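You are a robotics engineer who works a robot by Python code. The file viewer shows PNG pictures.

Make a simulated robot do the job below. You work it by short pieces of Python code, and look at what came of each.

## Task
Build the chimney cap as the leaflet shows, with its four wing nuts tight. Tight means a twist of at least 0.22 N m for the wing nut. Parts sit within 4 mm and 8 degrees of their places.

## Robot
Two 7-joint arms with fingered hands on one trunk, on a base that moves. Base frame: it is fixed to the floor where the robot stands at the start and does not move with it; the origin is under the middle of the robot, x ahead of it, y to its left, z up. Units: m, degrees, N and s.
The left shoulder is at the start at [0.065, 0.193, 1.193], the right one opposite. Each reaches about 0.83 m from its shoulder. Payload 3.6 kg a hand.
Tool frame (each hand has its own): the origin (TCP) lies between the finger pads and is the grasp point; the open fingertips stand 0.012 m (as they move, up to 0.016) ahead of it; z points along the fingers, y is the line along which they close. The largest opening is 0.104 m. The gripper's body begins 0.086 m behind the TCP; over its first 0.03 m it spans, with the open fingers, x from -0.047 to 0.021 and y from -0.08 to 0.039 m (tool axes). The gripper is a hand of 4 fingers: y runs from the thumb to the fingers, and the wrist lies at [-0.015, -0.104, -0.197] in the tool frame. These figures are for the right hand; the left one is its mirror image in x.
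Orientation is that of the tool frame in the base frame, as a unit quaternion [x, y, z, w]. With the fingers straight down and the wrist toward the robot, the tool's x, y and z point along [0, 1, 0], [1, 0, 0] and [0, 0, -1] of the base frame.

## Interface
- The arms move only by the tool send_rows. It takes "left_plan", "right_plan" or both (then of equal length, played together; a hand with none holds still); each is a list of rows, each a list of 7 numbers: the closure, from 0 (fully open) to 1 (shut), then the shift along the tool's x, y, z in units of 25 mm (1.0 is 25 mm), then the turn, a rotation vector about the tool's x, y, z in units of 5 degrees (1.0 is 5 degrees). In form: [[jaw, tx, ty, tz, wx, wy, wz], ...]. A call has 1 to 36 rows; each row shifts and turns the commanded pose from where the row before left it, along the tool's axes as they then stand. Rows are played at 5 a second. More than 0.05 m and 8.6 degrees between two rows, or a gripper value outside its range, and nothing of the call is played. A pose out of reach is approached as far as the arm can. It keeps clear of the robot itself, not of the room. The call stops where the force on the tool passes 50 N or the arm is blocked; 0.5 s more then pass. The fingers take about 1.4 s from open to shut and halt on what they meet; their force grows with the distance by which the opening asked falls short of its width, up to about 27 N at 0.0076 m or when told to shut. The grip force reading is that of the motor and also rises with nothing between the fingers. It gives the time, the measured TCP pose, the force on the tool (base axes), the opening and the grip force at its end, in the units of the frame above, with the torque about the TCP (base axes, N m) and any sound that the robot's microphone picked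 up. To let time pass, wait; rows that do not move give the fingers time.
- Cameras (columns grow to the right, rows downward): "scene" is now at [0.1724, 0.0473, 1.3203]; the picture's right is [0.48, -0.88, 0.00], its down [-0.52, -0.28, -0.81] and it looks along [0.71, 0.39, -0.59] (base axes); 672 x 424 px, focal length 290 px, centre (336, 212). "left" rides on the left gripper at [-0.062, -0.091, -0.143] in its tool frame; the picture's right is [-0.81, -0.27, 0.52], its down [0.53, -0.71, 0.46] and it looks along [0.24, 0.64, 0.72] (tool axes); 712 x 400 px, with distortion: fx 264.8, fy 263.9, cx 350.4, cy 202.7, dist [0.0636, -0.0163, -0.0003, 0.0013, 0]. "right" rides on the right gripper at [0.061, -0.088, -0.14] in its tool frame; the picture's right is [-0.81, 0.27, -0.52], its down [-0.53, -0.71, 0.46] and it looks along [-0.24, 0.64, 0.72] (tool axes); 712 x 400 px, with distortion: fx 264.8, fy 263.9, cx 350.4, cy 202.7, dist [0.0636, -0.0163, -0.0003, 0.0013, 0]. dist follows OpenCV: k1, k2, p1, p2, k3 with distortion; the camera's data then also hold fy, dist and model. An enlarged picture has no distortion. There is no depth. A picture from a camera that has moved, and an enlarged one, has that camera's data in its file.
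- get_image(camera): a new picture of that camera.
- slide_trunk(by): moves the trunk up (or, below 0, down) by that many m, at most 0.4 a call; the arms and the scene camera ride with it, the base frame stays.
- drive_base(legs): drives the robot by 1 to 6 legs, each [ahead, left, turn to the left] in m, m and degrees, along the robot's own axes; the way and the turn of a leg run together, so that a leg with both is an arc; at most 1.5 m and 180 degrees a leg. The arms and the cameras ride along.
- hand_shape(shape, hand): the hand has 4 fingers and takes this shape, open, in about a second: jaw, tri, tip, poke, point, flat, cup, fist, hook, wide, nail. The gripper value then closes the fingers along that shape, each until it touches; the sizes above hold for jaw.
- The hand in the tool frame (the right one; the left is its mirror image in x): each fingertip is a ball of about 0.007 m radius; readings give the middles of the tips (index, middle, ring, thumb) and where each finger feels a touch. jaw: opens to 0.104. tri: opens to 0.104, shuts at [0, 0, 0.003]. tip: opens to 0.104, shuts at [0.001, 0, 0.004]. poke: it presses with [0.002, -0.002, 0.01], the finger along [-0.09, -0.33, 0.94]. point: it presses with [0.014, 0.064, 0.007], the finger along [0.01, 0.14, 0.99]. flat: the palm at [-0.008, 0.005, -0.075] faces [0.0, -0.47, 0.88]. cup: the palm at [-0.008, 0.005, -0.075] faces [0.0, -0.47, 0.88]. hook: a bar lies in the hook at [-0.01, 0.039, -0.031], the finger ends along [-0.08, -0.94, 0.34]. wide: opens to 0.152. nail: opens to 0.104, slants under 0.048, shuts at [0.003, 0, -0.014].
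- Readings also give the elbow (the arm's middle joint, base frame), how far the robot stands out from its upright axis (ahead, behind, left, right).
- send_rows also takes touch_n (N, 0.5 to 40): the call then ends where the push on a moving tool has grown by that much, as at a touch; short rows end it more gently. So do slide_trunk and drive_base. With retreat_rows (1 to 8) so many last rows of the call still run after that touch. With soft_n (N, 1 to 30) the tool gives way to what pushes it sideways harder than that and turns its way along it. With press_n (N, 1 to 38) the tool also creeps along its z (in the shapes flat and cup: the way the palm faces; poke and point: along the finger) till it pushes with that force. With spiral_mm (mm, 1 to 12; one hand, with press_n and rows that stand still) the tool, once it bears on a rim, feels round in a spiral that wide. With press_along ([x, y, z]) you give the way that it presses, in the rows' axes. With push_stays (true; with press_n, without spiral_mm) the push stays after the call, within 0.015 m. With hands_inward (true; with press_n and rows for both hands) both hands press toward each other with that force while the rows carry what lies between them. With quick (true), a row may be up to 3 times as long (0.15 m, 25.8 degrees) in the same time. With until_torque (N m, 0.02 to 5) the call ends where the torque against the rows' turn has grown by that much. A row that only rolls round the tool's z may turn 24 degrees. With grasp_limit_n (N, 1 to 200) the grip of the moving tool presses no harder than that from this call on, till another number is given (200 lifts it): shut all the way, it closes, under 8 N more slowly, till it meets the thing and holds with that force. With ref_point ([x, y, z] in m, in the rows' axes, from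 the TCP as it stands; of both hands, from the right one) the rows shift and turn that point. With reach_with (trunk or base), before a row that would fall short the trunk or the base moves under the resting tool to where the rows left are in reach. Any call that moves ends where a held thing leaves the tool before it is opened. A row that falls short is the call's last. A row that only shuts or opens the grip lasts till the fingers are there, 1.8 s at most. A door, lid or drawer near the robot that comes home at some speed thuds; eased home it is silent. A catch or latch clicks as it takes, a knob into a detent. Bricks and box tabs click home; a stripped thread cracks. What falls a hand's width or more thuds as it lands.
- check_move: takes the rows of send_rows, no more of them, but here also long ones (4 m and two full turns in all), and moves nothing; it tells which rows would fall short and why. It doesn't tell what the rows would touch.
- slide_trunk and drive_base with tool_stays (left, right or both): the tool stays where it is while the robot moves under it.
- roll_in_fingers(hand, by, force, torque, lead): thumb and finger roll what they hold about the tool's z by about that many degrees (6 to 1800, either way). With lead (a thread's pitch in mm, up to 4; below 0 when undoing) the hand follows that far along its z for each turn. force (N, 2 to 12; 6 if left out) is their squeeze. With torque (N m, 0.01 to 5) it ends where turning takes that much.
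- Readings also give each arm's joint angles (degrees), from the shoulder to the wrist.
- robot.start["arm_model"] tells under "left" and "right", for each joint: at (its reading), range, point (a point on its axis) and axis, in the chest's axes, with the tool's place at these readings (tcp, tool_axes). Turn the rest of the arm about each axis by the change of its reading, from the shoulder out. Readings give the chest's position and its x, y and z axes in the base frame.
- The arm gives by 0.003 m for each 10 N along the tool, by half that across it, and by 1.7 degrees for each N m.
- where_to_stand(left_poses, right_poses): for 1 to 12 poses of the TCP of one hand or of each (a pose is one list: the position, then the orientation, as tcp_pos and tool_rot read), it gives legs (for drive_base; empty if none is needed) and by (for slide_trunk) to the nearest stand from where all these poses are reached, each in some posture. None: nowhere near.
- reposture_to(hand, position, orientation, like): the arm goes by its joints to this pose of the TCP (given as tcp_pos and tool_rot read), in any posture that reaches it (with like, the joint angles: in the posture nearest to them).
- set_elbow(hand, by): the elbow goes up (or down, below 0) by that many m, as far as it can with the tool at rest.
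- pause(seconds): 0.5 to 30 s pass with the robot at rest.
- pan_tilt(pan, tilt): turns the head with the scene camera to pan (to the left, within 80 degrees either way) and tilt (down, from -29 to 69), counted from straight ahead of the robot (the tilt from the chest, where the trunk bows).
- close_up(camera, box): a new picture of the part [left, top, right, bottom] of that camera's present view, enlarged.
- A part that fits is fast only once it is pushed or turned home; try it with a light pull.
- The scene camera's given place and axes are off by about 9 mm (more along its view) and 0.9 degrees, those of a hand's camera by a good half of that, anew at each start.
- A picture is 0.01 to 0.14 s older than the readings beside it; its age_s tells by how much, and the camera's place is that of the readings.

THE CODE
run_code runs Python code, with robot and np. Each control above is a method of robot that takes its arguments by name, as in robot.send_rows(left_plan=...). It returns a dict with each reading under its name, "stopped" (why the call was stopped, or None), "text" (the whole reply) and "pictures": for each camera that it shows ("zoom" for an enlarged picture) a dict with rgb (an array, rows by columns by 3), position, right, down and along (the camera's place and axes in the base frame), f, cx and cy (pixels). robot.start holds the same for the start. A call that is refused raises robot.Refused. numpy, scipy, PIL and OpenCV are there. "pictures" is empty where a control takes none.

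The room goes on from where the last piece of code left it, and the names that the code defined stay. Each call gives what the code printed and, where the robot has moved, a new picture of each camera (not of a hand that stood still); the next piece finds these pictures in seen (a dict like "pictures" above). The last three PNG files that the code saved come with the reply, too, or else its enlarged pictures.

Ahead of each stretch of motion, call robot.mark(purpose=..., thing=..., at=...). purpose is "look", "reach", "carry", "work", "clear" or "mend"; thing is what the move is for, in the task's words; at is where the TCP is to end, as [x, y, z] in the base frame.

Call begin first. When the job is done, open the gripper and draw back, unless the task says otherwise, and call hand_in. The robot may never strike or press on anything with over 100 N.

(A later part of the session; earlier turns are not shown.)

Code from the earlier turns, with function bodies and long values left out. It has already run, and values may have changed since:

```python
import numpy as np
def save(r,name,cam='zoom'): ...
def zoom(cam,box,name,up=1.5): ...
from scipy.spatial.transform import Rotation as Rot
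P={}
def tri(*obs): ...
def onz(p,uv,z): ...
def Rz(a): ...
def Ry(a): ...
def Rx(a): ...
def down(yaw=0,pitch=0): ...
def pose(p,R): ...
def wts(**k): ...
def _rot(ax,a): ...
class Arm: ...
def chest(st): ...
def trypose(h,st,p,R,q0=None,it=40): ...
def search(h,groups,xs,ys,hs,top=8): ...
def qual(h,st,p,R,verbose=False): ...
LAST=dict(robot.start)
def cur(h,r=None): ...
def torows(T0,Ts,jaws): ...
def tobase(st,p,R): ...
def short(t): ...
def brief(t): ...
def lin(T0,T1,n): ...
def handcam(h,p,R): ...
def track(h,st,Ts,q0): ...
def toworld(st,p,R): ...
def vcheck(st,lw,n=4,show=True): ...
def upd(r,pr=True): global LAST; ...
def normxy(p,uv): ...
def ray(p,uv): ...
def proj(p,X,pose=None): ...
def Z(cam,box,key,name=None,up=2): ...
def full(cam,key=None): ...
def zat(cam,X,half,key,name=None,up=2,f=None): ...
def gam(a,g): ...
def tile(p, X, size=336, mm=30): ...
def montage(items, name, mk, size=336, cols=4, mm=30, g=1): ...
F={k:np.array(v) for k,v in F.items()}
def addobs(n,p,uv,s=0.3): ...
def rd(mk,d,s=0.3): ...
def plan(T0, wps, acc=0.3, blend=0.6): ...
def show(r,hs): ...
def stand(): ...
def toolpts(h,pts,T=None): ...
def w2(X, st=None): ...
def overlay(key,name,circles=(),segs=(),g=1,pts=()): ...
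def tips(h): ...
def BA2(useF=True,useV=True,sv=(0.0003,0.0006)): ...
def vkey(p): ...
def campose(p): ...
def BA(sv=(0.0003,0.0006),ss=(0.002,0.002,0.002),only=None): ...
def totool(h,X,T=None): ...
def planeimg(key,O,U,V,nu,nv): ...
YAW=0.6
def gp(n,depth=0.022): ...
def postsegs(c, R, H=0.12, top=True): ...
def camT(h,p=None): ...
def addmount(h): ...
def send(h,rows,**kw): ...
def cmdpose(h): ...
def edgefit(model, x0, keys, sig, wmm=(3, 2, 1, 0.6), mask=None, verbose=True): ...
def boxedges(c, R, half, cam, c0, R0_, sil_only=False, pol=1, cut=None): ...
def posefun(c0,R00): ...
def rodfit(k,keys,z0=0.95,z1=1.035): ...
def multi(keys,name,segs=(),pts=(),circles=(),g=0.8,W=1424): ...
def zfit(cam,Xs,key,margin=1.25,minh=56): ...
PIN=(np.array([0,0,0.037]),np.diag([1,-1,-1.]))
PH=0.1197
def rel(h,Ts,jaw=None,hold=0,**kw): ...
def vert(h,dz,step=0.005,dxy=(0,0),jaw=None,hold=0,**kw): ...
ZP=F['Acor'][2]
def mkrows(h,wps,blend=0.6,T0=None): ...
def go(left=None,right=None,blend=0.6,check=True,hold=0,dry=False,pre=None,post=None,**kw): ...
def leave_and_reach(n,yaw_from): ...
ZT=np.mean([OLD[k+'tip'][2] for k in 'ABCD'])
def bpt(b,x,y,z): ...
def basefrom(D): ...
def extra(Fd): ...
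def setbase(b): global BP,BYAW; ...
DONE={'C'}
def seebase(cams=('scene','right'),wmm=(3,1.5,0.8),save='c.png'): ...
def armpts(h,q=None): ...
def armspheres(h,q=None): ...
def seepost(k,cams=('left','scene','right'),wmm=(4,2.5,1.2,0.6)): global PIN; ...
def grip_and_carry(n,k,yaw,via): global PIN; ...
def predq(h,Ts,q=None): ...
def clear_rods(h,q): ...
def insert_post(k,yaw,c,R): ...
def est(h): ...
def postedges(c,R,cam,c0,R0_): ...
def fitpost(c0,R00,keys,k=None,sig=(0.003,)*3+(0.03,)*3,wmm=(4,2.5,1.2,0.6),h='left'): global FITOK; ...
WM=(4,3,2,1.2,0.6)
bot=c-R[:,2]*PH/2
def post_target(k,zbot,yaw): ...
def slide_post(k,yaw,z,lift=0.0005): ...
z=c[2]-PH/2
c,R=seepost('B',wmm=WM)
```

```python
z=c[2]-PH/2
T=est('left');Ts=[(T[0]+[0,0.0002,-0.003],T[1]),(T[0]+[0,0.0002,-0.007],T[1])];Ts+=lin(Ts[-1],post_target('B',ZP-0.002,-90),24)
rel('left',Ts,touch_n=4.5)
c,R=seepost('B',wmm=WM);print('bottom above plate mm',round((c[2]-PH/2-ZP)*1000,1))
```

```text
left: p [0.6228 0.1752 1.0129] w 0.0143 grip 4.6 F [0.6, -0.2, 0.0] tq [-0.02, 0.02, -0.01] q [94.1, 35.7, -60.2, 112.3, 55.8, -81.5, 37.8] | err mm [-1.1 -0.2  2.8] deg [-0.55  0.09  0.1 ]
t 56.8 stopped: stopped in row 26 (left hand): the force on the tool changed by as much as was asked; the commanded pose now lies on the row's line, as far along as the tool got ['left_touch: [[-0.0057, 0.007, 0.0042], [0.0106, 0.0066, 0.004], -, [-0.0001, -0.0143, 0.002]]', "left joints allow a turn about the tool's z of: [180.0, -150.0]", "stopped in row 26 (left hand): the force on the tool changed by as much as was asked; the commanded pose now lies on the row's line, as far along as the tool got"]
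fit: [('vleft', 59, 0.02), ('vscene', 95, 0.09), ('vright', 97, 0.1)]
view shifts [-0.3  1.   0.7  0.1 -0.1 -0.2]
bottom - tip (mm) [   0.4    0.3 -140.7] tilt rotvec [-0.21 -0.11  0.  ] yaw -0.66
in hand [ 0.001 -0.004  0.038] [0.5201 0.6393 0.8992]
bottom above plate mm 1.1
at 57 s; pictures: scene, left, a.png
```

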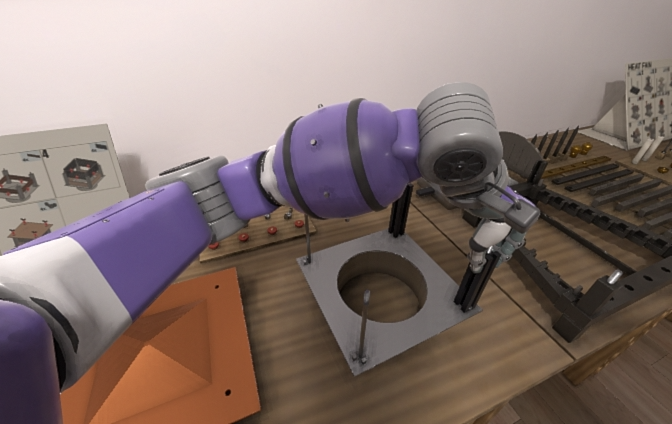

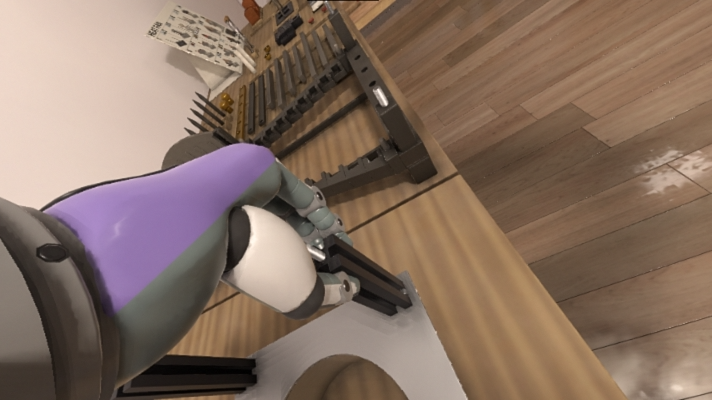

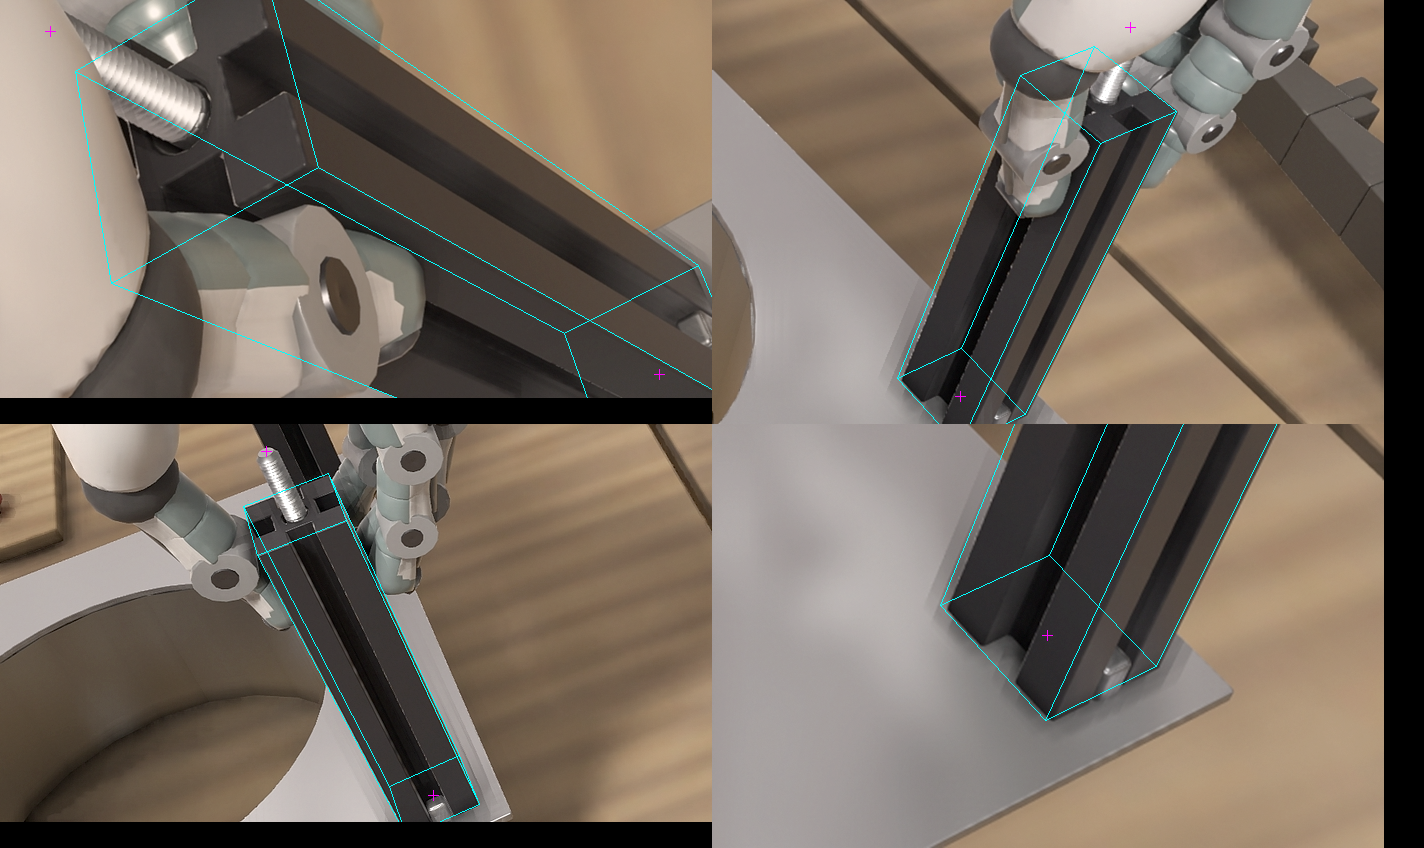

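```python
DONE.add('B')
T=est('left');up=np.r_[T[0][:2],1.09]
robot.mark(purpose='clear',thing='post',at=up.tolist())
r=send('left',[[0.83,0,0,0,0,0,0],[0.58,0,0,0,0,0,0]]);print(LAST['left_fingertips'])
montage([(k+'tip','right') for k in 'ABCD'],'b.png','mb',mm=40,size=250)
r=go(left=[(up,T[1],0.5)],blend=0.4)
montage([(k+'tip','right') for k in 'ABCD'],'c.png','mb',mm=40,size=250)
```

```text
left: p [0.6229 0.1754 1.0129] w 0.0438 grip 0.1 F [-1.1, 0.1, 0.2] tq [-0.01, 0.02, 0.01] q [94.2, 35.6, -60.3, 112.1, 56.2, -81.6, 37.3] | err mm [-1.   0.   2.8] deg [-0.21  0.1  -0.13]
t 58.5 stopped: None ['left_mean force: [0.15, -0.91, 0.31]', 'right_mean force: [-0.25, -0.12, 0.05]', "left joints allow a turn about the tool's z of: [180.0, -150.0]"]
[[-0.0059, 0.0299, 0.0041], [0.011, 0.0283, 0.0035], [0.0267, 0.0288, -0.0003], [-0.0002, -0.0316, 0.0041]]
left: p [0.6242 0.1724 1.0925] w 0.0433 grip 0.0 F [-0.2, 0.4, -0.6] tq [-0.01, -0.01, 0.01] q [102.7, 32.8, -55.5, 109.1, 63.5, -89.4, 36.8] | err mm [ 0.  -2.4  2.5] deg [-0.16 -0.07 -0.13]
t 60.0 stopped: None ["left joints allow a turn about the tool's z of: [130.0, -160.0]"]
at 60 s; pictures: scene, left, b.png, c.png
```

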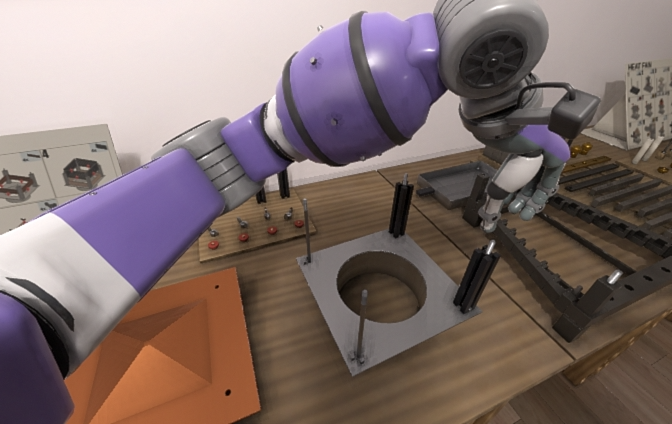

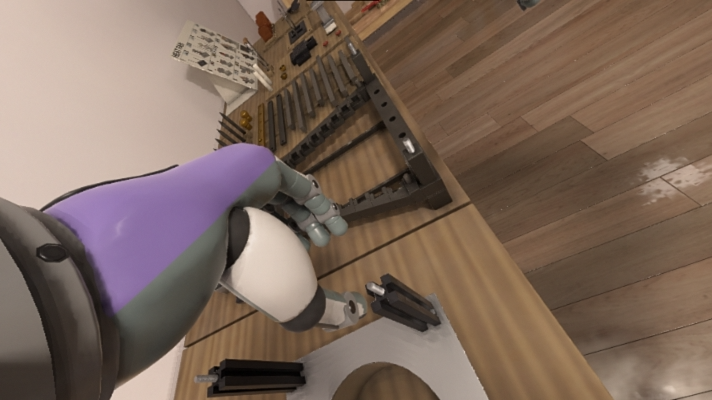

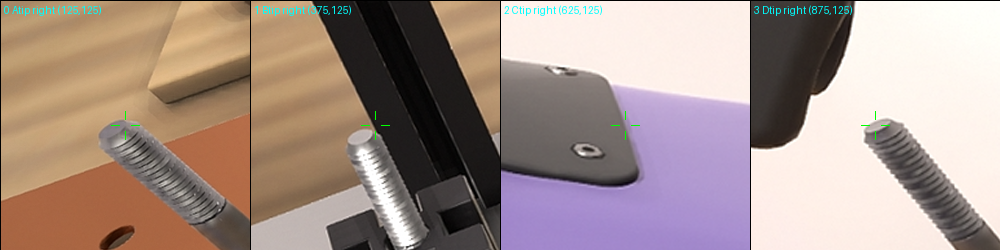

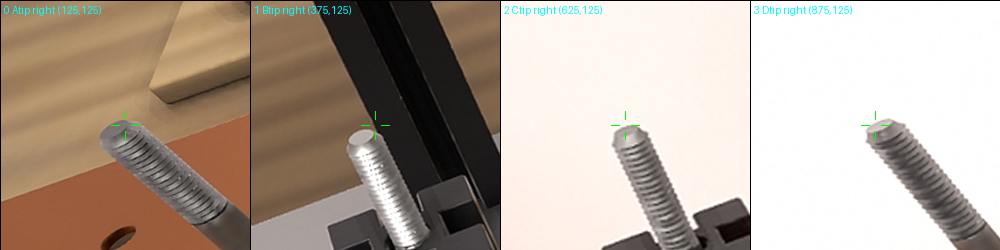

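```python
def reach_post(n,yaw_from):
    up=est('left')[0];g=gp(n)
    robot.mark(purpose='reach',thing='next post',at=g.tolist())
    r=go(left=[((up+g)/2*[1,1,0]+[0,0,1.125],down(YAW+yaw_from*0.4),0.85),(g+[0,0,0.06],down(YAW),0.7),(g,down(YAW),0.35)])
    print('est-g',((est('left')[0]-g)*1000).round(1))
    zat('left',F[n]-[0,0,0.04],90,'t');overlay('t','b.png',[(x,0.007) for x in tips('left')],postsegs(F[n],Rz(YAW),PH),g=0.8);return r
r=reach_post('p3',-90)
seebase(wmm=(4,3,1.5,0.8))
```

```text
left: p [1.1084 0.4251 0.9587] w 0.0433 grip 0.1 F [-0.5, -0.1, 0.0] tq [-0.04, 0.0, 0.02] q [90.6, 59.9, -53.3, 59.3, 42.5, -73.0, 54.3] | err mm [-2.2  2.4  0.9] deg [ 0.    0.   -0.11]
t 65.0 stopped: None ["left joints allow a turn about the tool's z of: [60.0, -40.0]"]
est-g [-1.6  2.9  0.5]
fit: [('bscene', 250, 0.32), ('bright', 253, 0.19)]
base [0.7124 0.2803 3.3746] moved mm [-0.1  0.8] deg -0.65
at 65 s; pictures: scene, left, b.png, c.png
```

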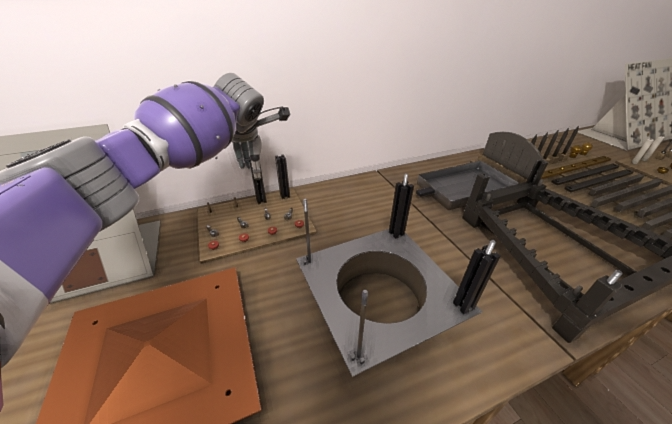

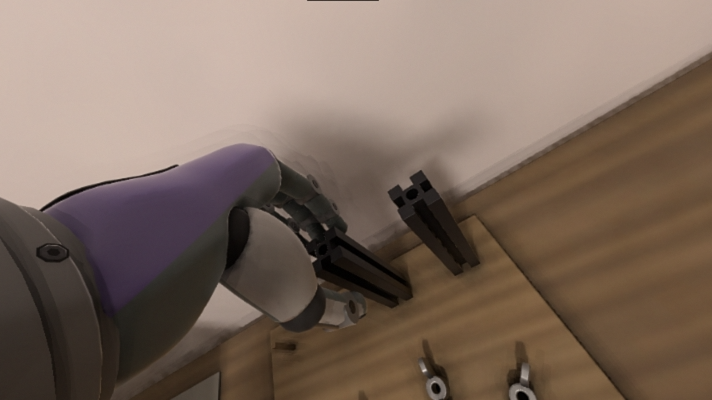

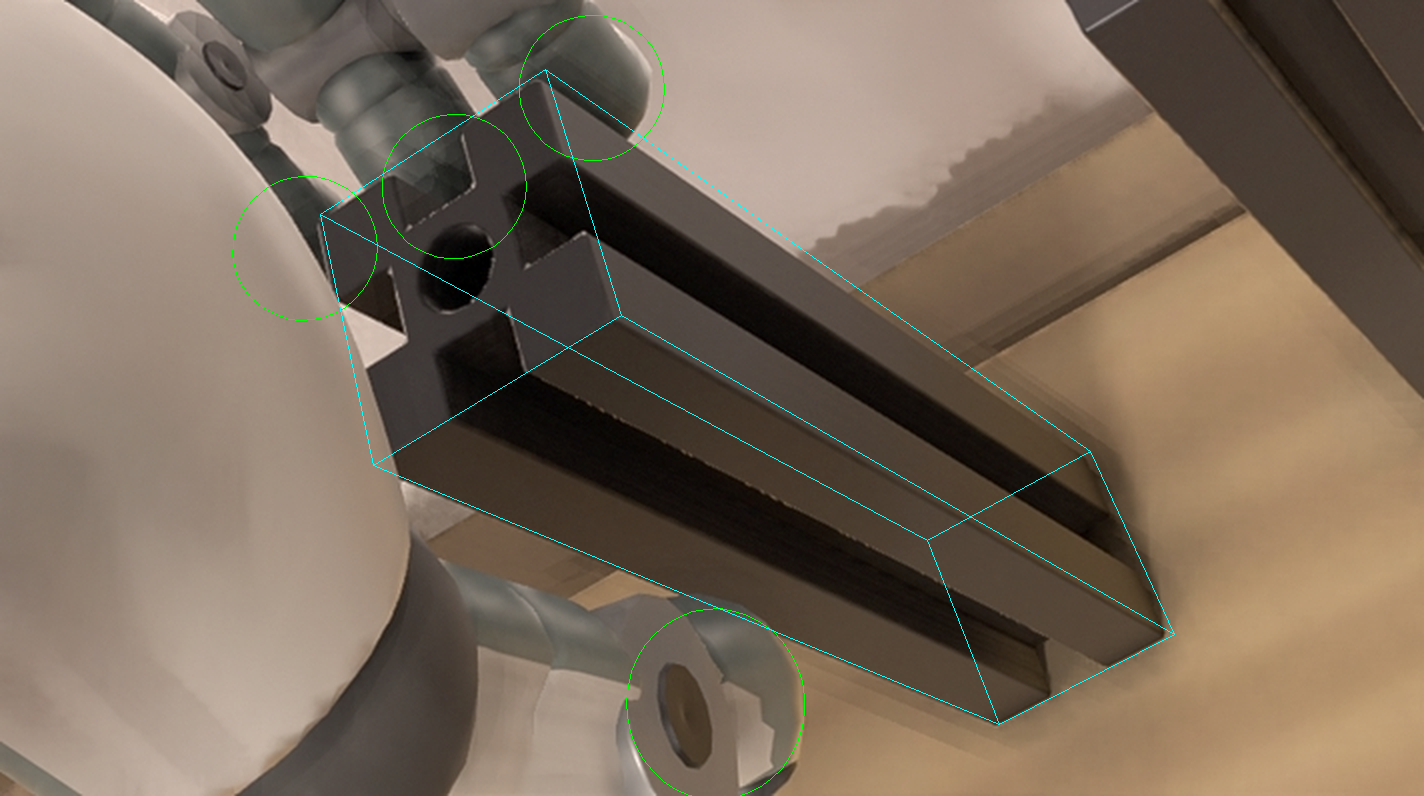

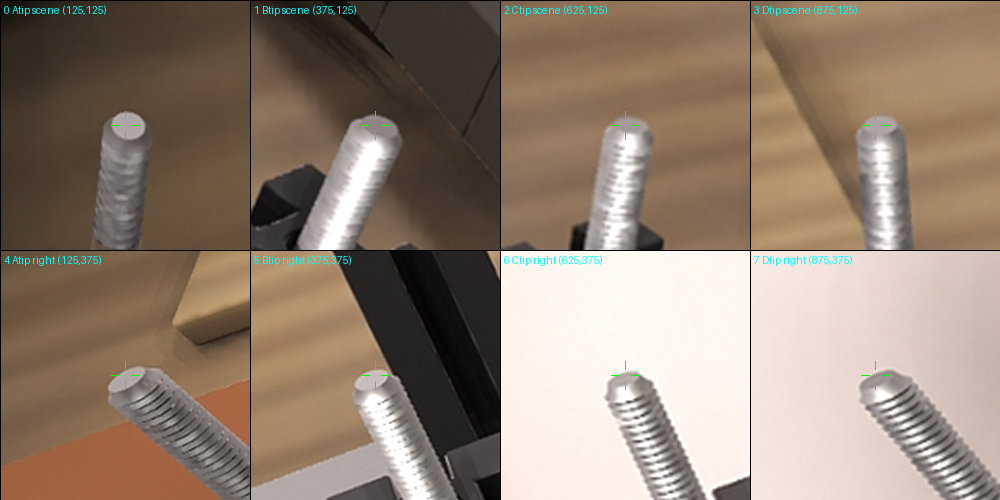

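```python
def grip_and_carry(n,k,yaw,via,cl=0.9):
    global PIN
    g=gp(n);T=est('left')
    robot.mark(purpose='reach',thing='post',at=g.tolist())
    rows=torows(T,[(g,down(YAW))],0.66) if np.linalg.norm((T[0]-g)[:2])>0.0012 else []
    r=send('left',rows+[[cl,0,0,0,0,0,0]])
    if not(0.011<r['left_width']<0.024) or r['left_finger_force']<4: return
    T=est('left');PIN=(np.array([0.001,-0.001,T[0][2]-(F[n][2]-PH/2)]),np.diag([1,-1,-1.]))
    hv,Rh=post_target(k,ZT+0.010,yaw)
    robot.mark(purpose='carry',thing='post',at=post_target(k,ZP,yaw)[0].tolist())
    d=(np.r_[via[:2],0]-hv*[1,1,0]);d/=np.linalg.norm(d)
    r=go(left=[(T[0]+[0,0,0.05],T[1],0.35),(via,down(YAW+yaw*0.25),0.7),(hv+d*0.02+[0,0,0.016],down(BYAW+yaw*0.97),0.75),(hv,Rh,0.25)],hold=1)
    if r: return seepost(k,wmm=WM)
res=grip_and_carry('p3','D',0,np.array([0.97,0.41,1.17]))
```

```text
left: p [1.1104 0.4225 0.957 ] w 0.0154 grip 15.3 F [-0.2, -0.2, 0.7] tq [-0.03, -0.05, 0.01] q [91.2, 59.0, -53.4, 57.8, 42.1, -72.7, 53.7] | err mm [-0.2 -0.2 -0.8] deg [ 0.16  0.   -0.11]
t 66.5 stopped: None ['left_touch: [[-0.006, 0.0088, 0.0035], [0.0105, 0.0088, 0.003], -, [0.0013, -0.0129, 0.002]]', "left joints allow a turn about the tool's z of: [60.0, -40.0]"]
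left: p [0.8028 0.3797 1.1664] w 0.0133 grip 10.7 F [-1.0, -0.7, -1.4] tq [-0.02, -0.01, 0.03] q [148.4, 59.8, -97.0, 116.8, 78.3, -116.1, 106.3] | err mm [-0.2 -0.4  2.9] deg [ 0.   -0.16  0.27]
t 70.9 stopped: None ['left_touch: [[-0.006, 0.0081, 0.0036], [0.0105, 0.0086, 0.0032], -, [0.0, -0.0141, 0.0017]]', "left joints allow a turn about the tool's z of: [210.0, -80.0]"]
fit: [('vleft', 102, 0.03), ('vscene', 112, 0.07), ('vright', 129, 0.13)]
view shifts [-0.9  1.4  0.3  0.4 -0.1 -0.3]
bottom - tip (mm) [-1.8 -1.7 11.9] tilt rotvec [ 0.4  -0.29  0.  ] yaw 1.2
in hand [-0.0002 -0.0035  0.0379] [-0.2372  0.5259 -0.9879]
at 71 s; pictures: scene, left, a.png
```

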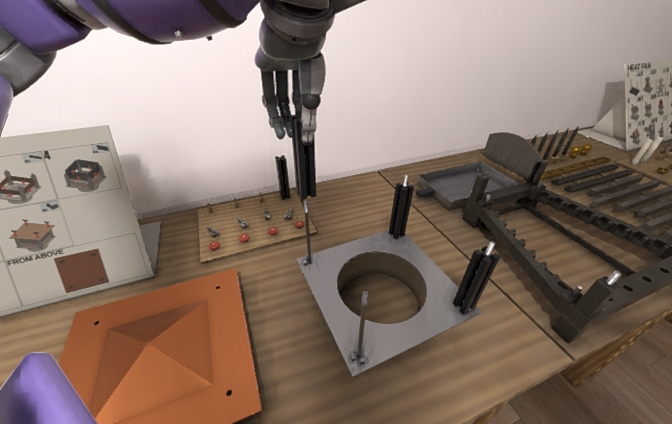

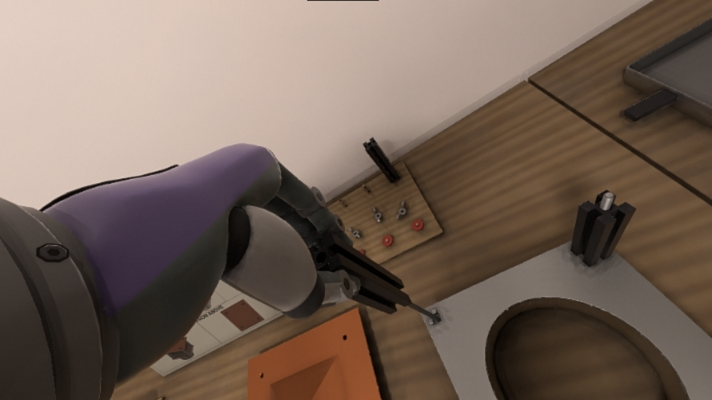

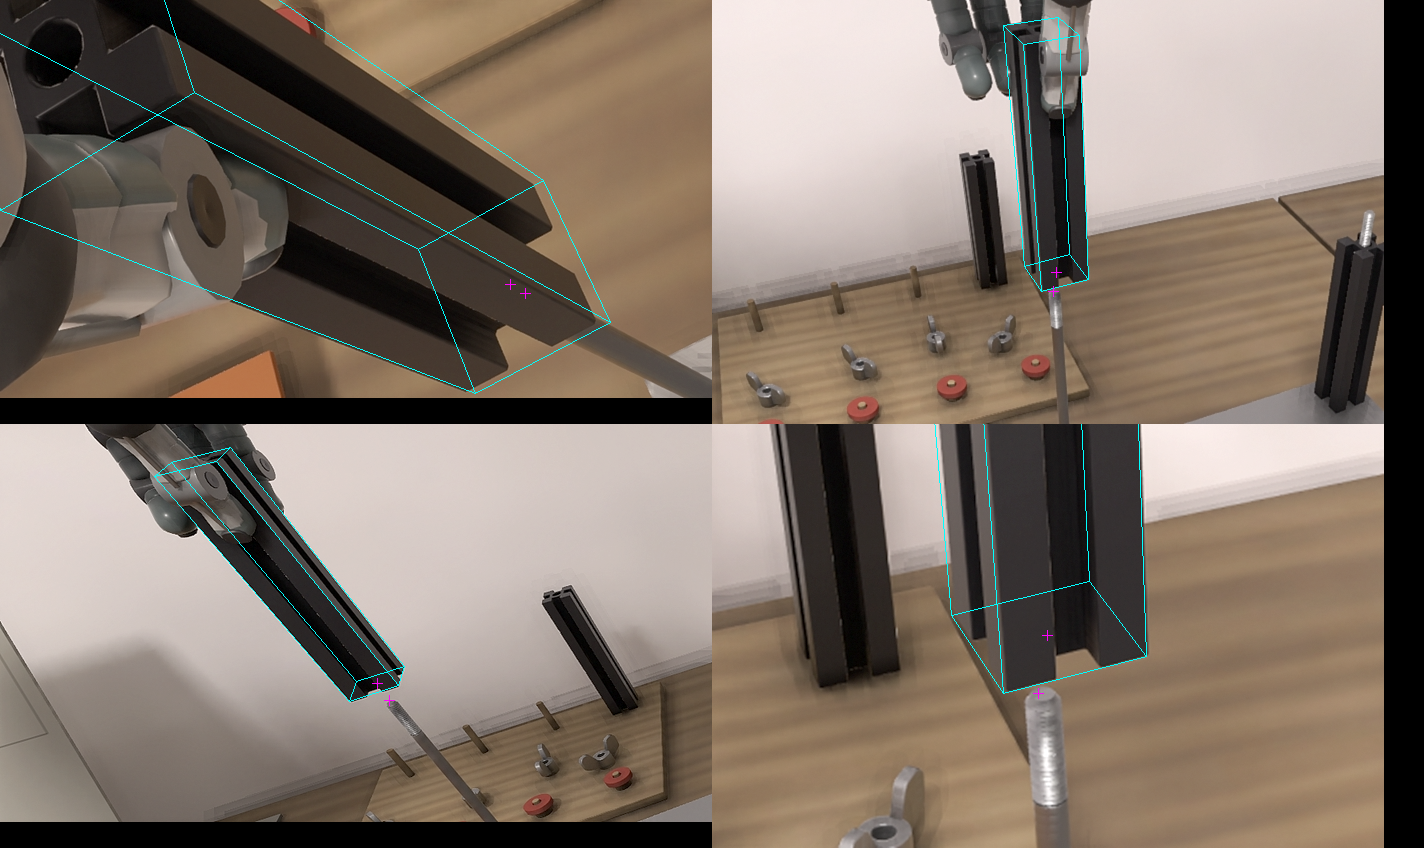

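```python
def off(k,c,R): return (c-R[:,2]*PH/2-F[k+'tip'])
def insert_post(k,yaw):
    T1=post_target(k,ZT+0.006,yaw);T2=post_target(k,ZT+0.002,yaw)
    cl=clear_rods('left',predq('left',lin(T2,post_target(k,ZP,yaw),6)));print('arm clearance at the bottom',round(cl,3))
    if cl<0.012: return
    rel('left',[T1,T2],hold=1);c,R=seepost(k,wmm=WM)
    if not FITOK or np.linalg.norm(off(k,c,R)[:2])>0.002: return c,R
    r=rel('left',[post_target(k,ZT+z,yaw) for z in (0.001,-0.002,-0.006,-0.011,-0.015)],touch_n=4);c,R=seepost(k,wmm=WM)
    if r['stopped'] or not FITOK: return c,R
    return home_post(k,yaw,c,R)
def home_post(k,yaw,c,R):
    z=c[2]-PH/2
    Ts=[post_target(k,z-0.001,yaw),post_target(k,z-0.004,yaw),post_target(k,z-0.008,yaw)];Ts+=lin(Ts[-1],post_target(k,ZP-0.002,yaw),24)
    rel('left',Ts,touch_n=4.5)
    c,R=seepost(k,wmm=WM);print('bottom above plate mm',round((c[2]-PH/2-ZP)*1000,1));return c,R
c,R=insert_post('D',0)
```

```text
arm clearance at the bottom 0.087
left: p [0.8057 0.3803 1.1548] w 0.0133 grip 10.4 F [-0.8, 0.6, -1.2] tq [0.0, 0.04, -0.02] q [150.1, 60.9, -99.6, 117.8, 78.2, -114.1, 106.8] | err mm [ 0.1 -1.5 -0.9] deg [-0.03 -0.14  0.27]
t 71.7 stopped: None ['left_touch: [[-0.006, 0.0079, 0.0035], [0.0109, 0.0089, 0.0027], -, [0.0003, -0.0139, 0.0022]]', "left joints allow a turn about the tool's z of: [220.0, -90.0]"]
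fit: [('vleft', 98, 0.04), ('vscene', 109, 0.1), ('vright', 128, 0.15)]
view shifts [-2.4  1.7  0.3  0.5 -0.3 -0.4]
bottom - tip (mm) [ 0.6 -1.3  1.3] tilt rotvec [-0.09 -0.13  0.  ] yaw 1.28
in hand [-0.0013 -0.0031  0.0377] [-0.3127  0.5457 -1.0124]
at 72 s; pictures: scene, left, a.png
```

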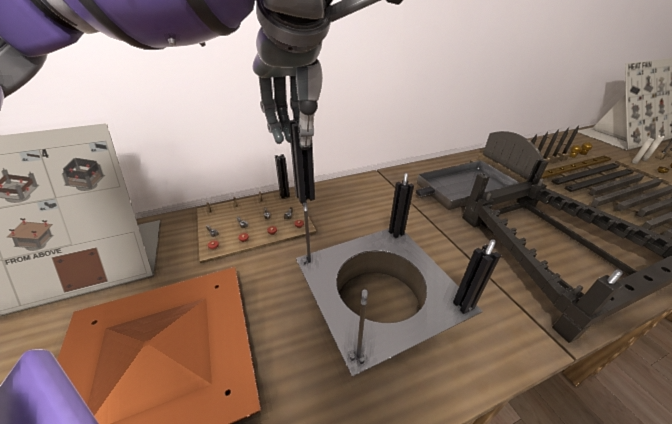

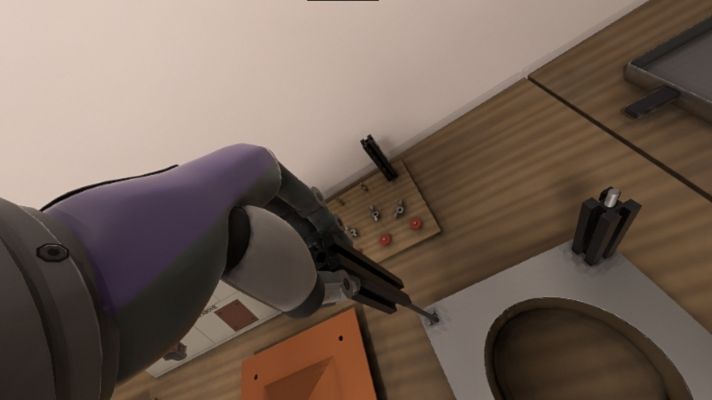

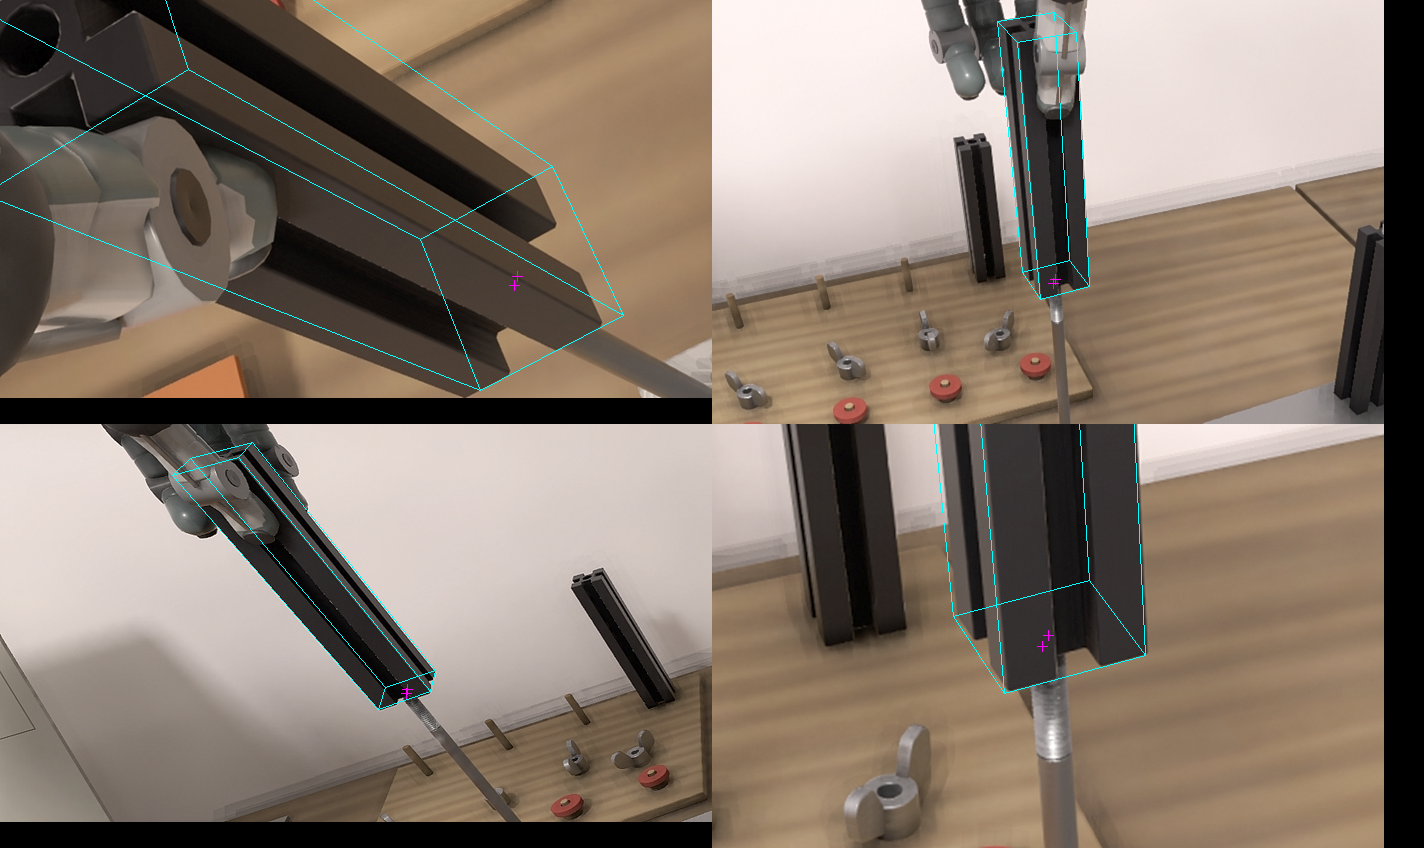

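```python
import inspect
def fitpost(c0,R00,keys,k=None,sig=(0.003,)*3+(0.03,)*3,wmm=(4,2.5,1.2,0.6),h='left'):
    pf=posefun(c0,R00);tp=tips(h);cams=[campose(P[q])[0] for q in keys];zb=(c0-R00[:,2]*PH/2)[2]
    if zb<0.975:k=None
    z0,z1=max(0.925,min(0.97,zb-0.07)),min(1.033,zb-0.025)
    def model(x,cam,xs):
        i=int(np.argmin([np.linalg.norm(cam-q) for q in cams]));v=cam-c0;n=np.array([-v[1],v[0],0]);n/=np.linalg.norm(n);up=np.cross(v,n);up/=np.linalg.norm(up)
        sh=n*x[6+2*i]+up*x[7+2*i];c,R=pf(x);E=postedges(c+sh,R,cam,*pf(xs))
        if k:
            a=F[k+'tip']+sh;zz=z1-(0.03 if P[keys[i]]['cam']=='left' else 0)
            E+=[(np.r_[a[:2],z0]+s*n*0.003,np.r_[a[:2],max(zz,z0+0.005)]+s*n*0.003,np.r_[a[:2],z0],0) for s in (-1,1)]
        return E
    def mask(X,p):
        o=campose(p)[0];v=(X-o)/np.linalg.norm(X-o)
        return min(np.linalg.norm(np.cross(t-o,v)) for t in tp)<0.012
    sv=np.concatenate([[0.0015,0.0015] if P[q]['cam']=='left' else [0.0007,0.0006] for q in keys])
    x=edgefit(model,np.zeros(6+2*len(keys)),keys,np.r_[sig,sv],wmm,mask);print('view shifts',(x[6:]*1000).round(1))
    global FITOK
    FITOK=np.abs(x[6:]/sv).max()<2.6
    return pf(x)
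def enter_post(k,yaw):
    r=rel('left',[post_target(k,ZT+z,yaw) for z in (0.0012,0.0,-0.002,-0.006,-0.011,-0.015)],touch_n=4);c,R=seepost(k,wmm=WM)
    if r['stopped'] or not FITOK: return c,R
    return home_post(k,yaw,c,R)
c,R=enter_post('D',0)
```

```text
left: p [0.8058 0.381  1.1368] w 0.0132 grip 10.7 F [1.0, -0.8, -0.5] tq [-0.01, 0.01, -0.01] q [148.1, 61.8, -100.1, 119.5, 77.0, -112.7, 107.8] | err mm [ 0.7 -1.9 -1.7] deg [ 0.07  0.03 -0.21]
t 73.3 stopped: None ['left_touch: [[-0.0056, 0.0077, 0.0044], [0.0109, 0.0082, 0.0039], -, [0.0003, -0.0142, 0.0017]]', "left joints allow a turn about the tool's z of: [250.0, -90.0]"]
fit: [('vleft', 88, 0.05), ('vscene', 118, 0.09), ('vright', 119, 0.14)]
view shifts [-0.4  1.7  0.4  0.5 -0.1 -0.1]
bottom - tip (mm) [ -0.7   0.  -16.1] tilt rotvec [-0.02  0.34  0.  ] yaw -0.12
in hand [ 0.0003 -0.0044  0.0372] [-0.1029  0.4721 -0.0644]
left: p [0.8046 0.3816 1.013 ] w 0.0138 grip 10.9 F [-0.2, 0.6, 1.5] tq [-0.02, 0.01, -0.03] q [136.8, 64.2, -110.3, 126.6, 63.8, -101.6, 118.7] | err mm [-1.8  0.2  3.8] deg [-0.25 -0.18 -0.29]
t 79.5 stopped: stopped in row 27 (left hand): the force on the tool changed by as much as was asked; the commanded pose now lies on the row's line, as far along as the tool got ['left_touch: [[-0.0056, 0.0075, 0.0046], [0.0105, 0.008, 0.004], -, [0.0016, -0.014, 0.0021]]', "left joints allow a turn about the tool's z of: [270.0, -60.0]", "stopped in row 27 (left hand): the force on the tool changed by as much as was asked; the commanded pose now lies on the row's line, as far along as the tool got"]
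fit: [('vleft', 64, 0.03), ('vscene', 70, 0.08), ('vright', 99, 0.07)]
view shifts [-0.6  4.  -0.8  0.3  0.3 -0.2]
bottom - tip (mm) [  -2.8   -1.3 -139.6] tilt rotvec [ 0.01  0.01 -0.  ] yaw -0.3
in hand [-0.0008 -0.0056  0.036 ] [0.0512 0.6294 0.0373]
bottom above plate mm 2.2
at 80 s; pictures: scene, left, a.png
```

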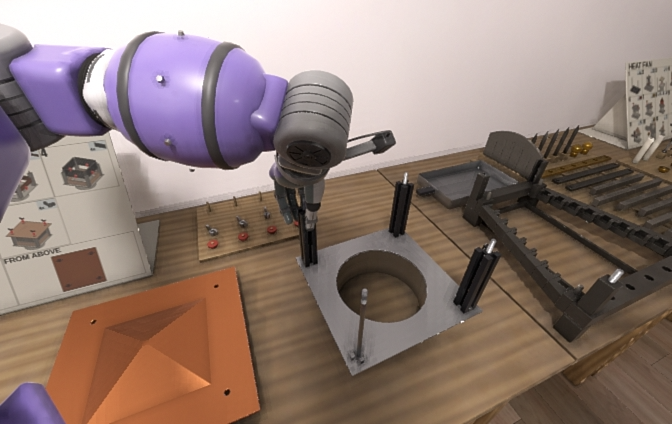

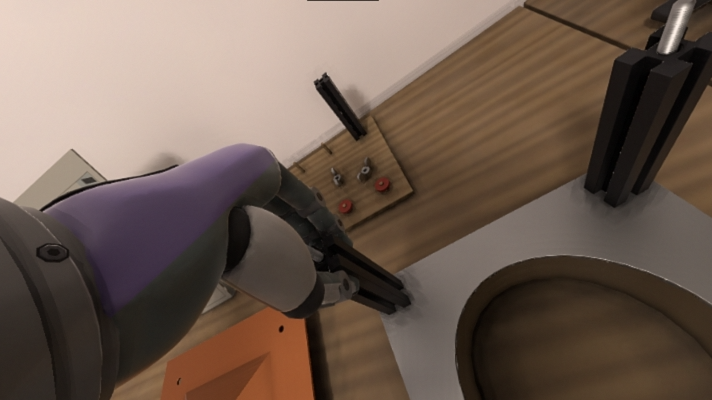

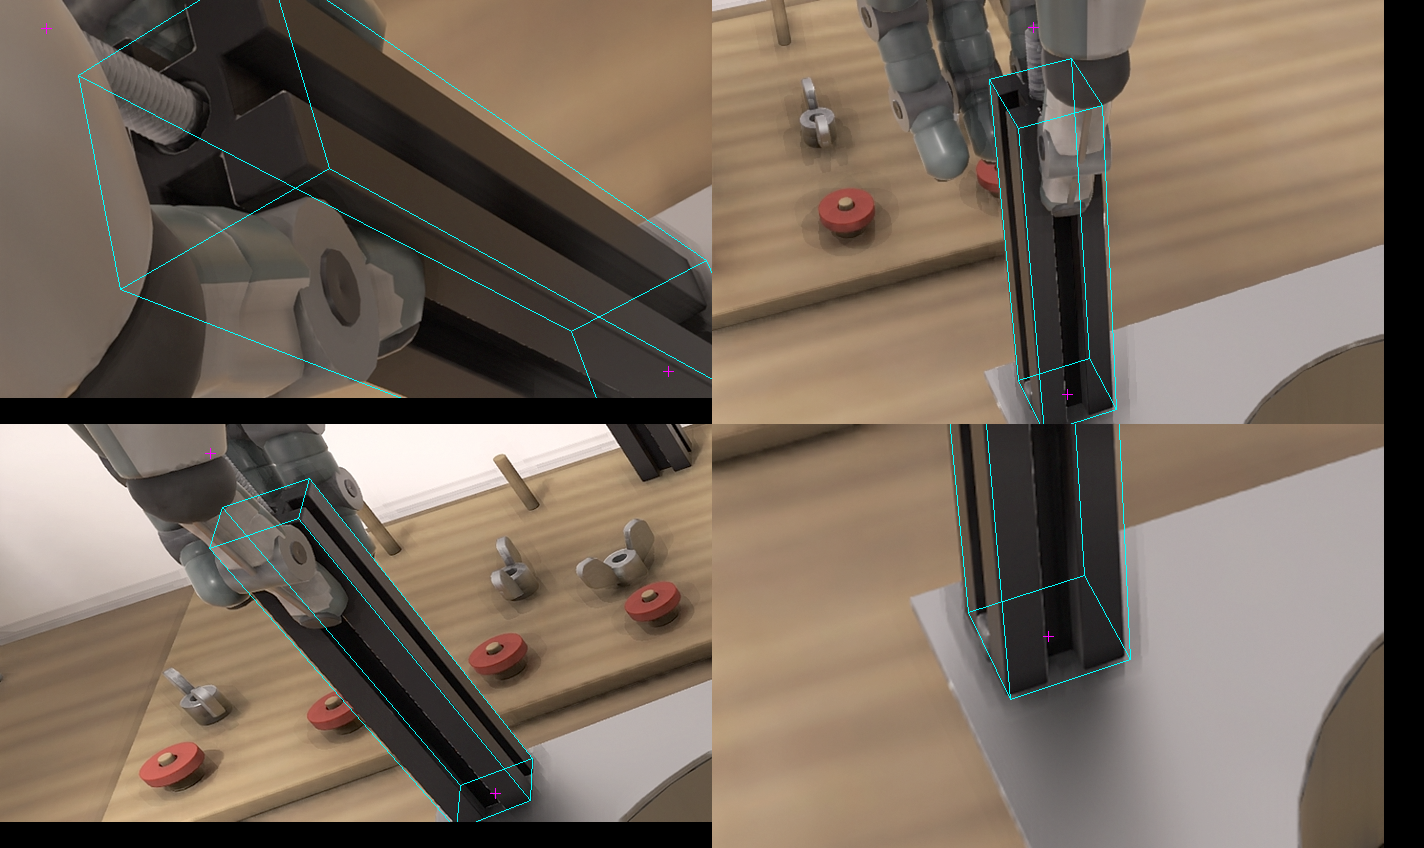

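```python
def release_post():
    T=est('left');up=np.r_[T[0][:2],1.09]
    robot.mark(purpose='clear',thing='post',at=up.tolist())
    return go(left=[(up,T[1],0.5)],blend=0.4,pre=[0.85,0.58])
DONE.add('D')
r=release_post()
if r and not r['stopped']:
    r=reach_post('p4',0)
    seebase(wmm=(4,3,1.5,0.8))
    PIN=(np.array([0.001,-0.003,0.0375]),np.diag([1,-1,-1.]))
    for yaw in (0,-90):
        T=est('left');hv,Rh=post_target('A',ZT+0.01,yaw)
        Ts=lin(T,(T[0]+[0,0,0.05],T[1]),2);Ts+=lin(Ts[-1],((0.95,0.40,1.18),down(yaw*0.25)),5);Ts+=lin(Ts[-1],(hv,Rh),12);Ts+=lin(Ts[-1],post_target('A',ZP,yaw),5)
        print(yaw,brief(robot.check_move(left_plan=torows(T,Ts,0.9))['text']))
```

```text
left: p [0.8052 0.3803 1.09  ] w 0.0442 grip 0.0 F [0.1, 0.4, -0.2] tq [0.0, 0.01, -0.02] q [144.7, 63.2, -104.4, 123.3, 72.5, -108.3, 112.2] | err mm [ 0.5 -0.9  0. ] deg [-0.11 -0.03  0.13]
t 82.5 stopped: None ["left joints allow a turn about the tool's z of: [260.0, -80.0]"]
left: p [1.1105 0.36   0.9566] w 0.0441 grip 0.1 F [0.0, -0.1, 0.5] tq [0.0, -0.03, 0.04] q [116.3, 48.8, -103.4, 42.6, 67.8, -60.2, 61.1] | err mm [-0.6  2.3 -1.6] deg [0.08 0.08 0.21]
t 85.9 stopped: None ["left joints allow a turn about the tool's z of: [50.0, -20.0]"]
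est-g [-1.3  2.  -0.8]
fit: [('bscene', 160, 0.58), ('bright', 196, 0.14)]
base [0.7046 0.28   8.2926] moved mm [-7.8 -0.3] deg 4.92
0 every row is in reach
-90 left hand would fall short: row 21, 22, 23, 24 (row 21: joint 4 at its end (1 is at the shoulder); short by 0.018 m and 0.0 degrees; the last pose is in reach with the trunk moved by 0.1 m; with reach_with the robot looks for a place from which the rows are in reach)
at 86 s; pictures: scene, left, b.png, c.png
```

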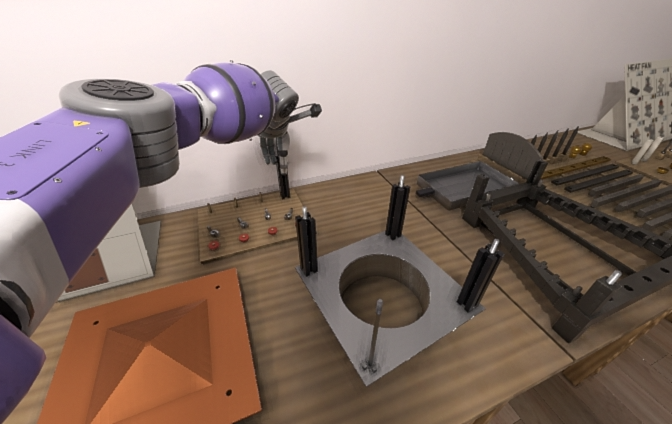

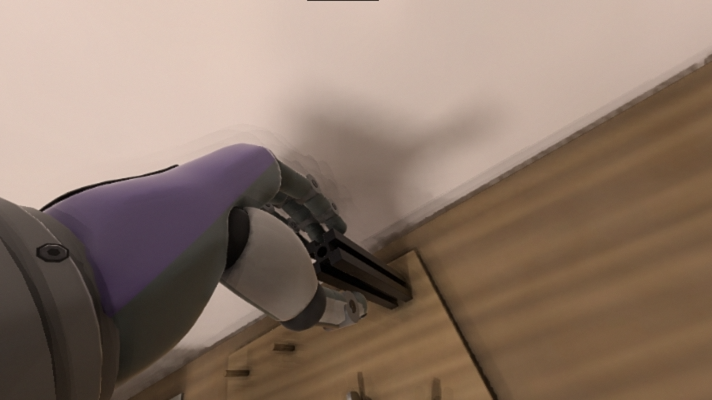

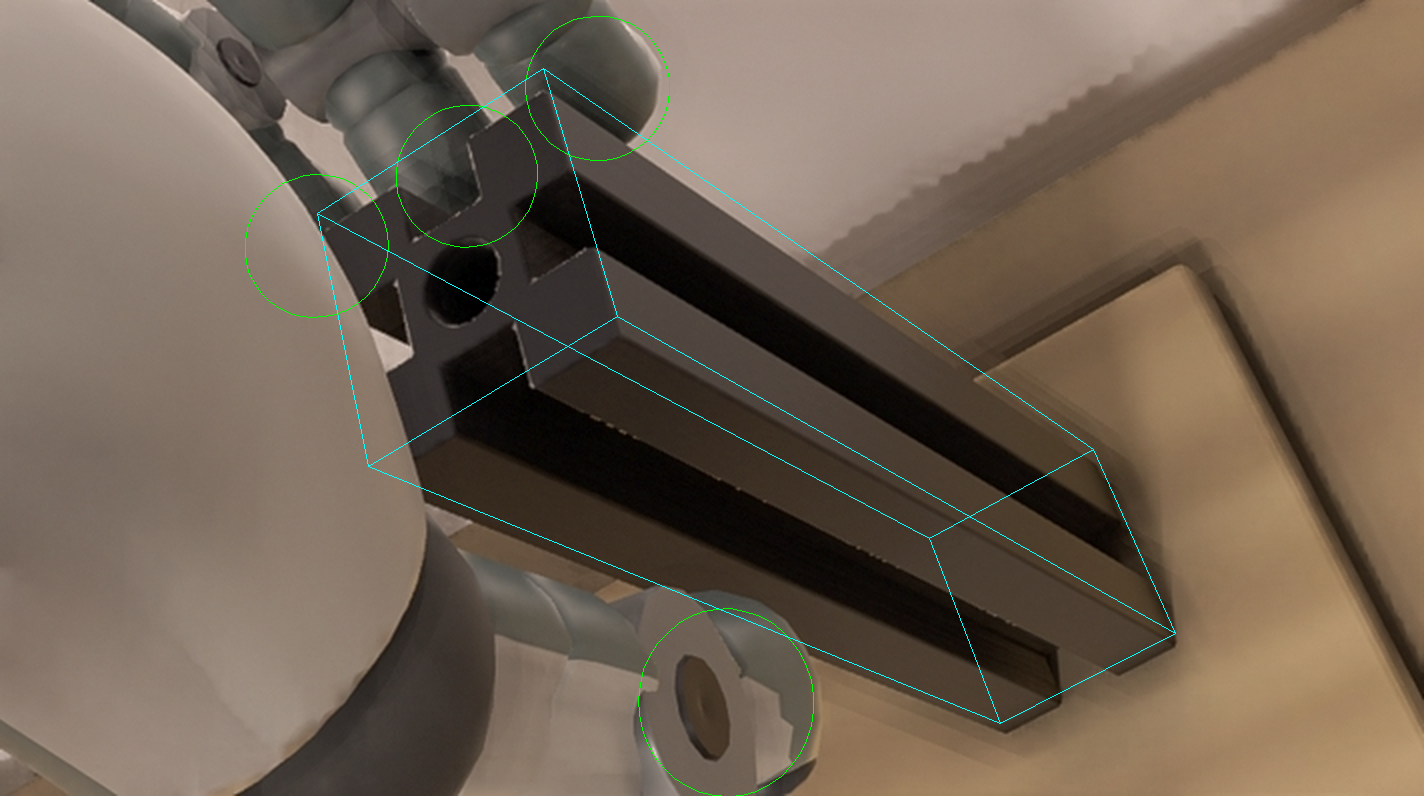

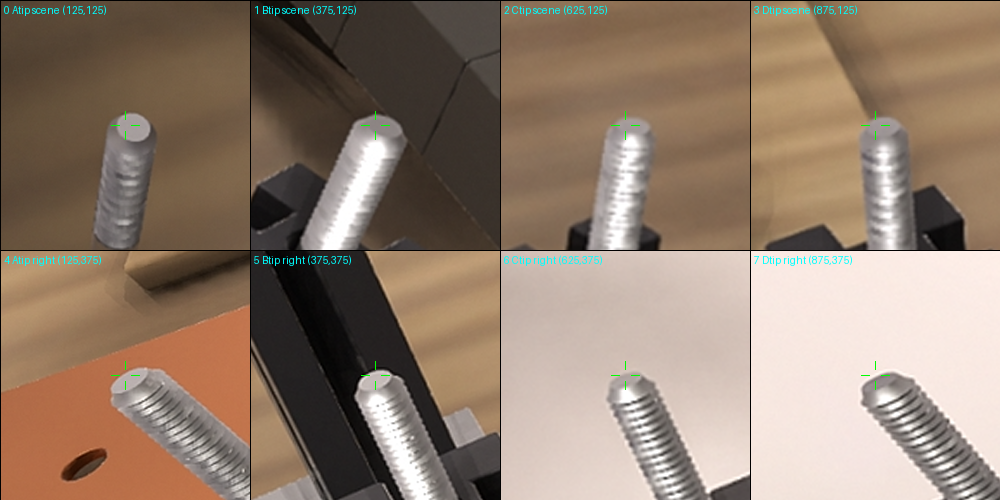

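```python
seebase(wmm=(2,1.5,0.8))
def grip_and_carry(n,k,yaw,via):
    global PIN
    g=gp(n)+[-0.001,0,0];T=est('left')
    robot.mark(purpose='reach',thing='post',at=g.tolist())
    rows=torows(T,[(g,down(YAW))],0.68)
    r=send('left',rows+[[0.72,0,0,0,0,0,0],[1.0,0,0,0,0,0,0]],grasp_limit_n=6)
    if not(0.011<r['left_width']<0.024) or r['left_finger_force']<3: return
    T=est('left');PIN=(np.array([0.0,-0.003,T[0][2]-(F[n][2]-PH/2)]),np.diag([1,-1,-1.]))
    hv,Rh=post_target(k,ZT+0.010,yaw)
    robot.mark(purpose='carry',thing='post',at=post_target(k,ZP,yaw)[0].tolist())
    d=(np.r_[via[:2],0]-hv*[1,1,0]);d/=np.linalg.norm(d)
    r=go(left=[(T[0]+[0,0,0.05],T[1],0.35),(via,down(YAW+yaw*0.25),0.7),(hv+d*0.03+[0,0,0.018],down(BYAW+yaw*0.97),0.7),(hv,Rh,0.25)],hold=1)
    if r: return seepost(k,wmm=WM)
res=grip_and_carry('p4','A',0,np.array([0.93,0.36,1.185]))
```

```text
fit: [('bscene', 190, 0.46), ('bright', 250, 0.18)]
base [0.7044 0.28   8.4425] moved mm [-0.2  0.1] deg 0.15
left: p [1.1108 0.3599 0.9579] w 0.0184 grip 6.2 F [0.3, 0.1, -0.3] tq [0.02, -0.02, 0.03] q [116.3, 48.4, -103.3, 42.0, 67.9, -60.2, 60.8] | err mm [-0.3  2.2 -0.3] deg [0.08 0.08 0.21]
t 87.8 stopped: None ['left_mean force: [0.3, -0.21, 0.21]', 'left_touch: [[-0.006, 0.009, 0.0047], [0.0111, 0.0096, 0.0027], -, [-0.0003, -0.0131, 0.002]]', 'right_mean force: [-0.22, 0.14, 0.19]', "left joints allow a turn about the tool's z of: [50.0, -20.0]"]
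left: p [0.5995 0.36   1.1612] w 0.0146 grip 6.2 F [-0.2, 0.2, -1.4] tq [0.01, 0.03, 0.02] q [162.2, 29.8, -100.9, 126.1, 112.8, -112.0, 150.9] | err mm [ 0.3 -0.7 -3.6] deg [-0.14 -0.34 -0.42]
t 93.5 stopped: None ['left_touch: [[-0.0069, 0.0079, 0.0036], [0.011, 0.0093, 0.004], -, [0.0005, -0.0144, 0.0026]]', "left joints allow a turn about the tool's z of: [310.0, -30.0]"]
fit: [('vleft', 102, 0.03), ('vscene', 126, 0.03), ('vright', 129, 0.09)]
view shifts [-0.8  1.1  0.2  0.2 -0.1 -0.3]
bottom - tip (mm) [ 0.8 -1.   7.7] tilt rotvec [ 0.91 -0.38  0.  ] yaw -1.87
in hand [-0.0003 -0.0028  0.0384] [-0.2181  1.1003  1.5574]
at 94 s; pictures: scene, left, c.png, a.png
```

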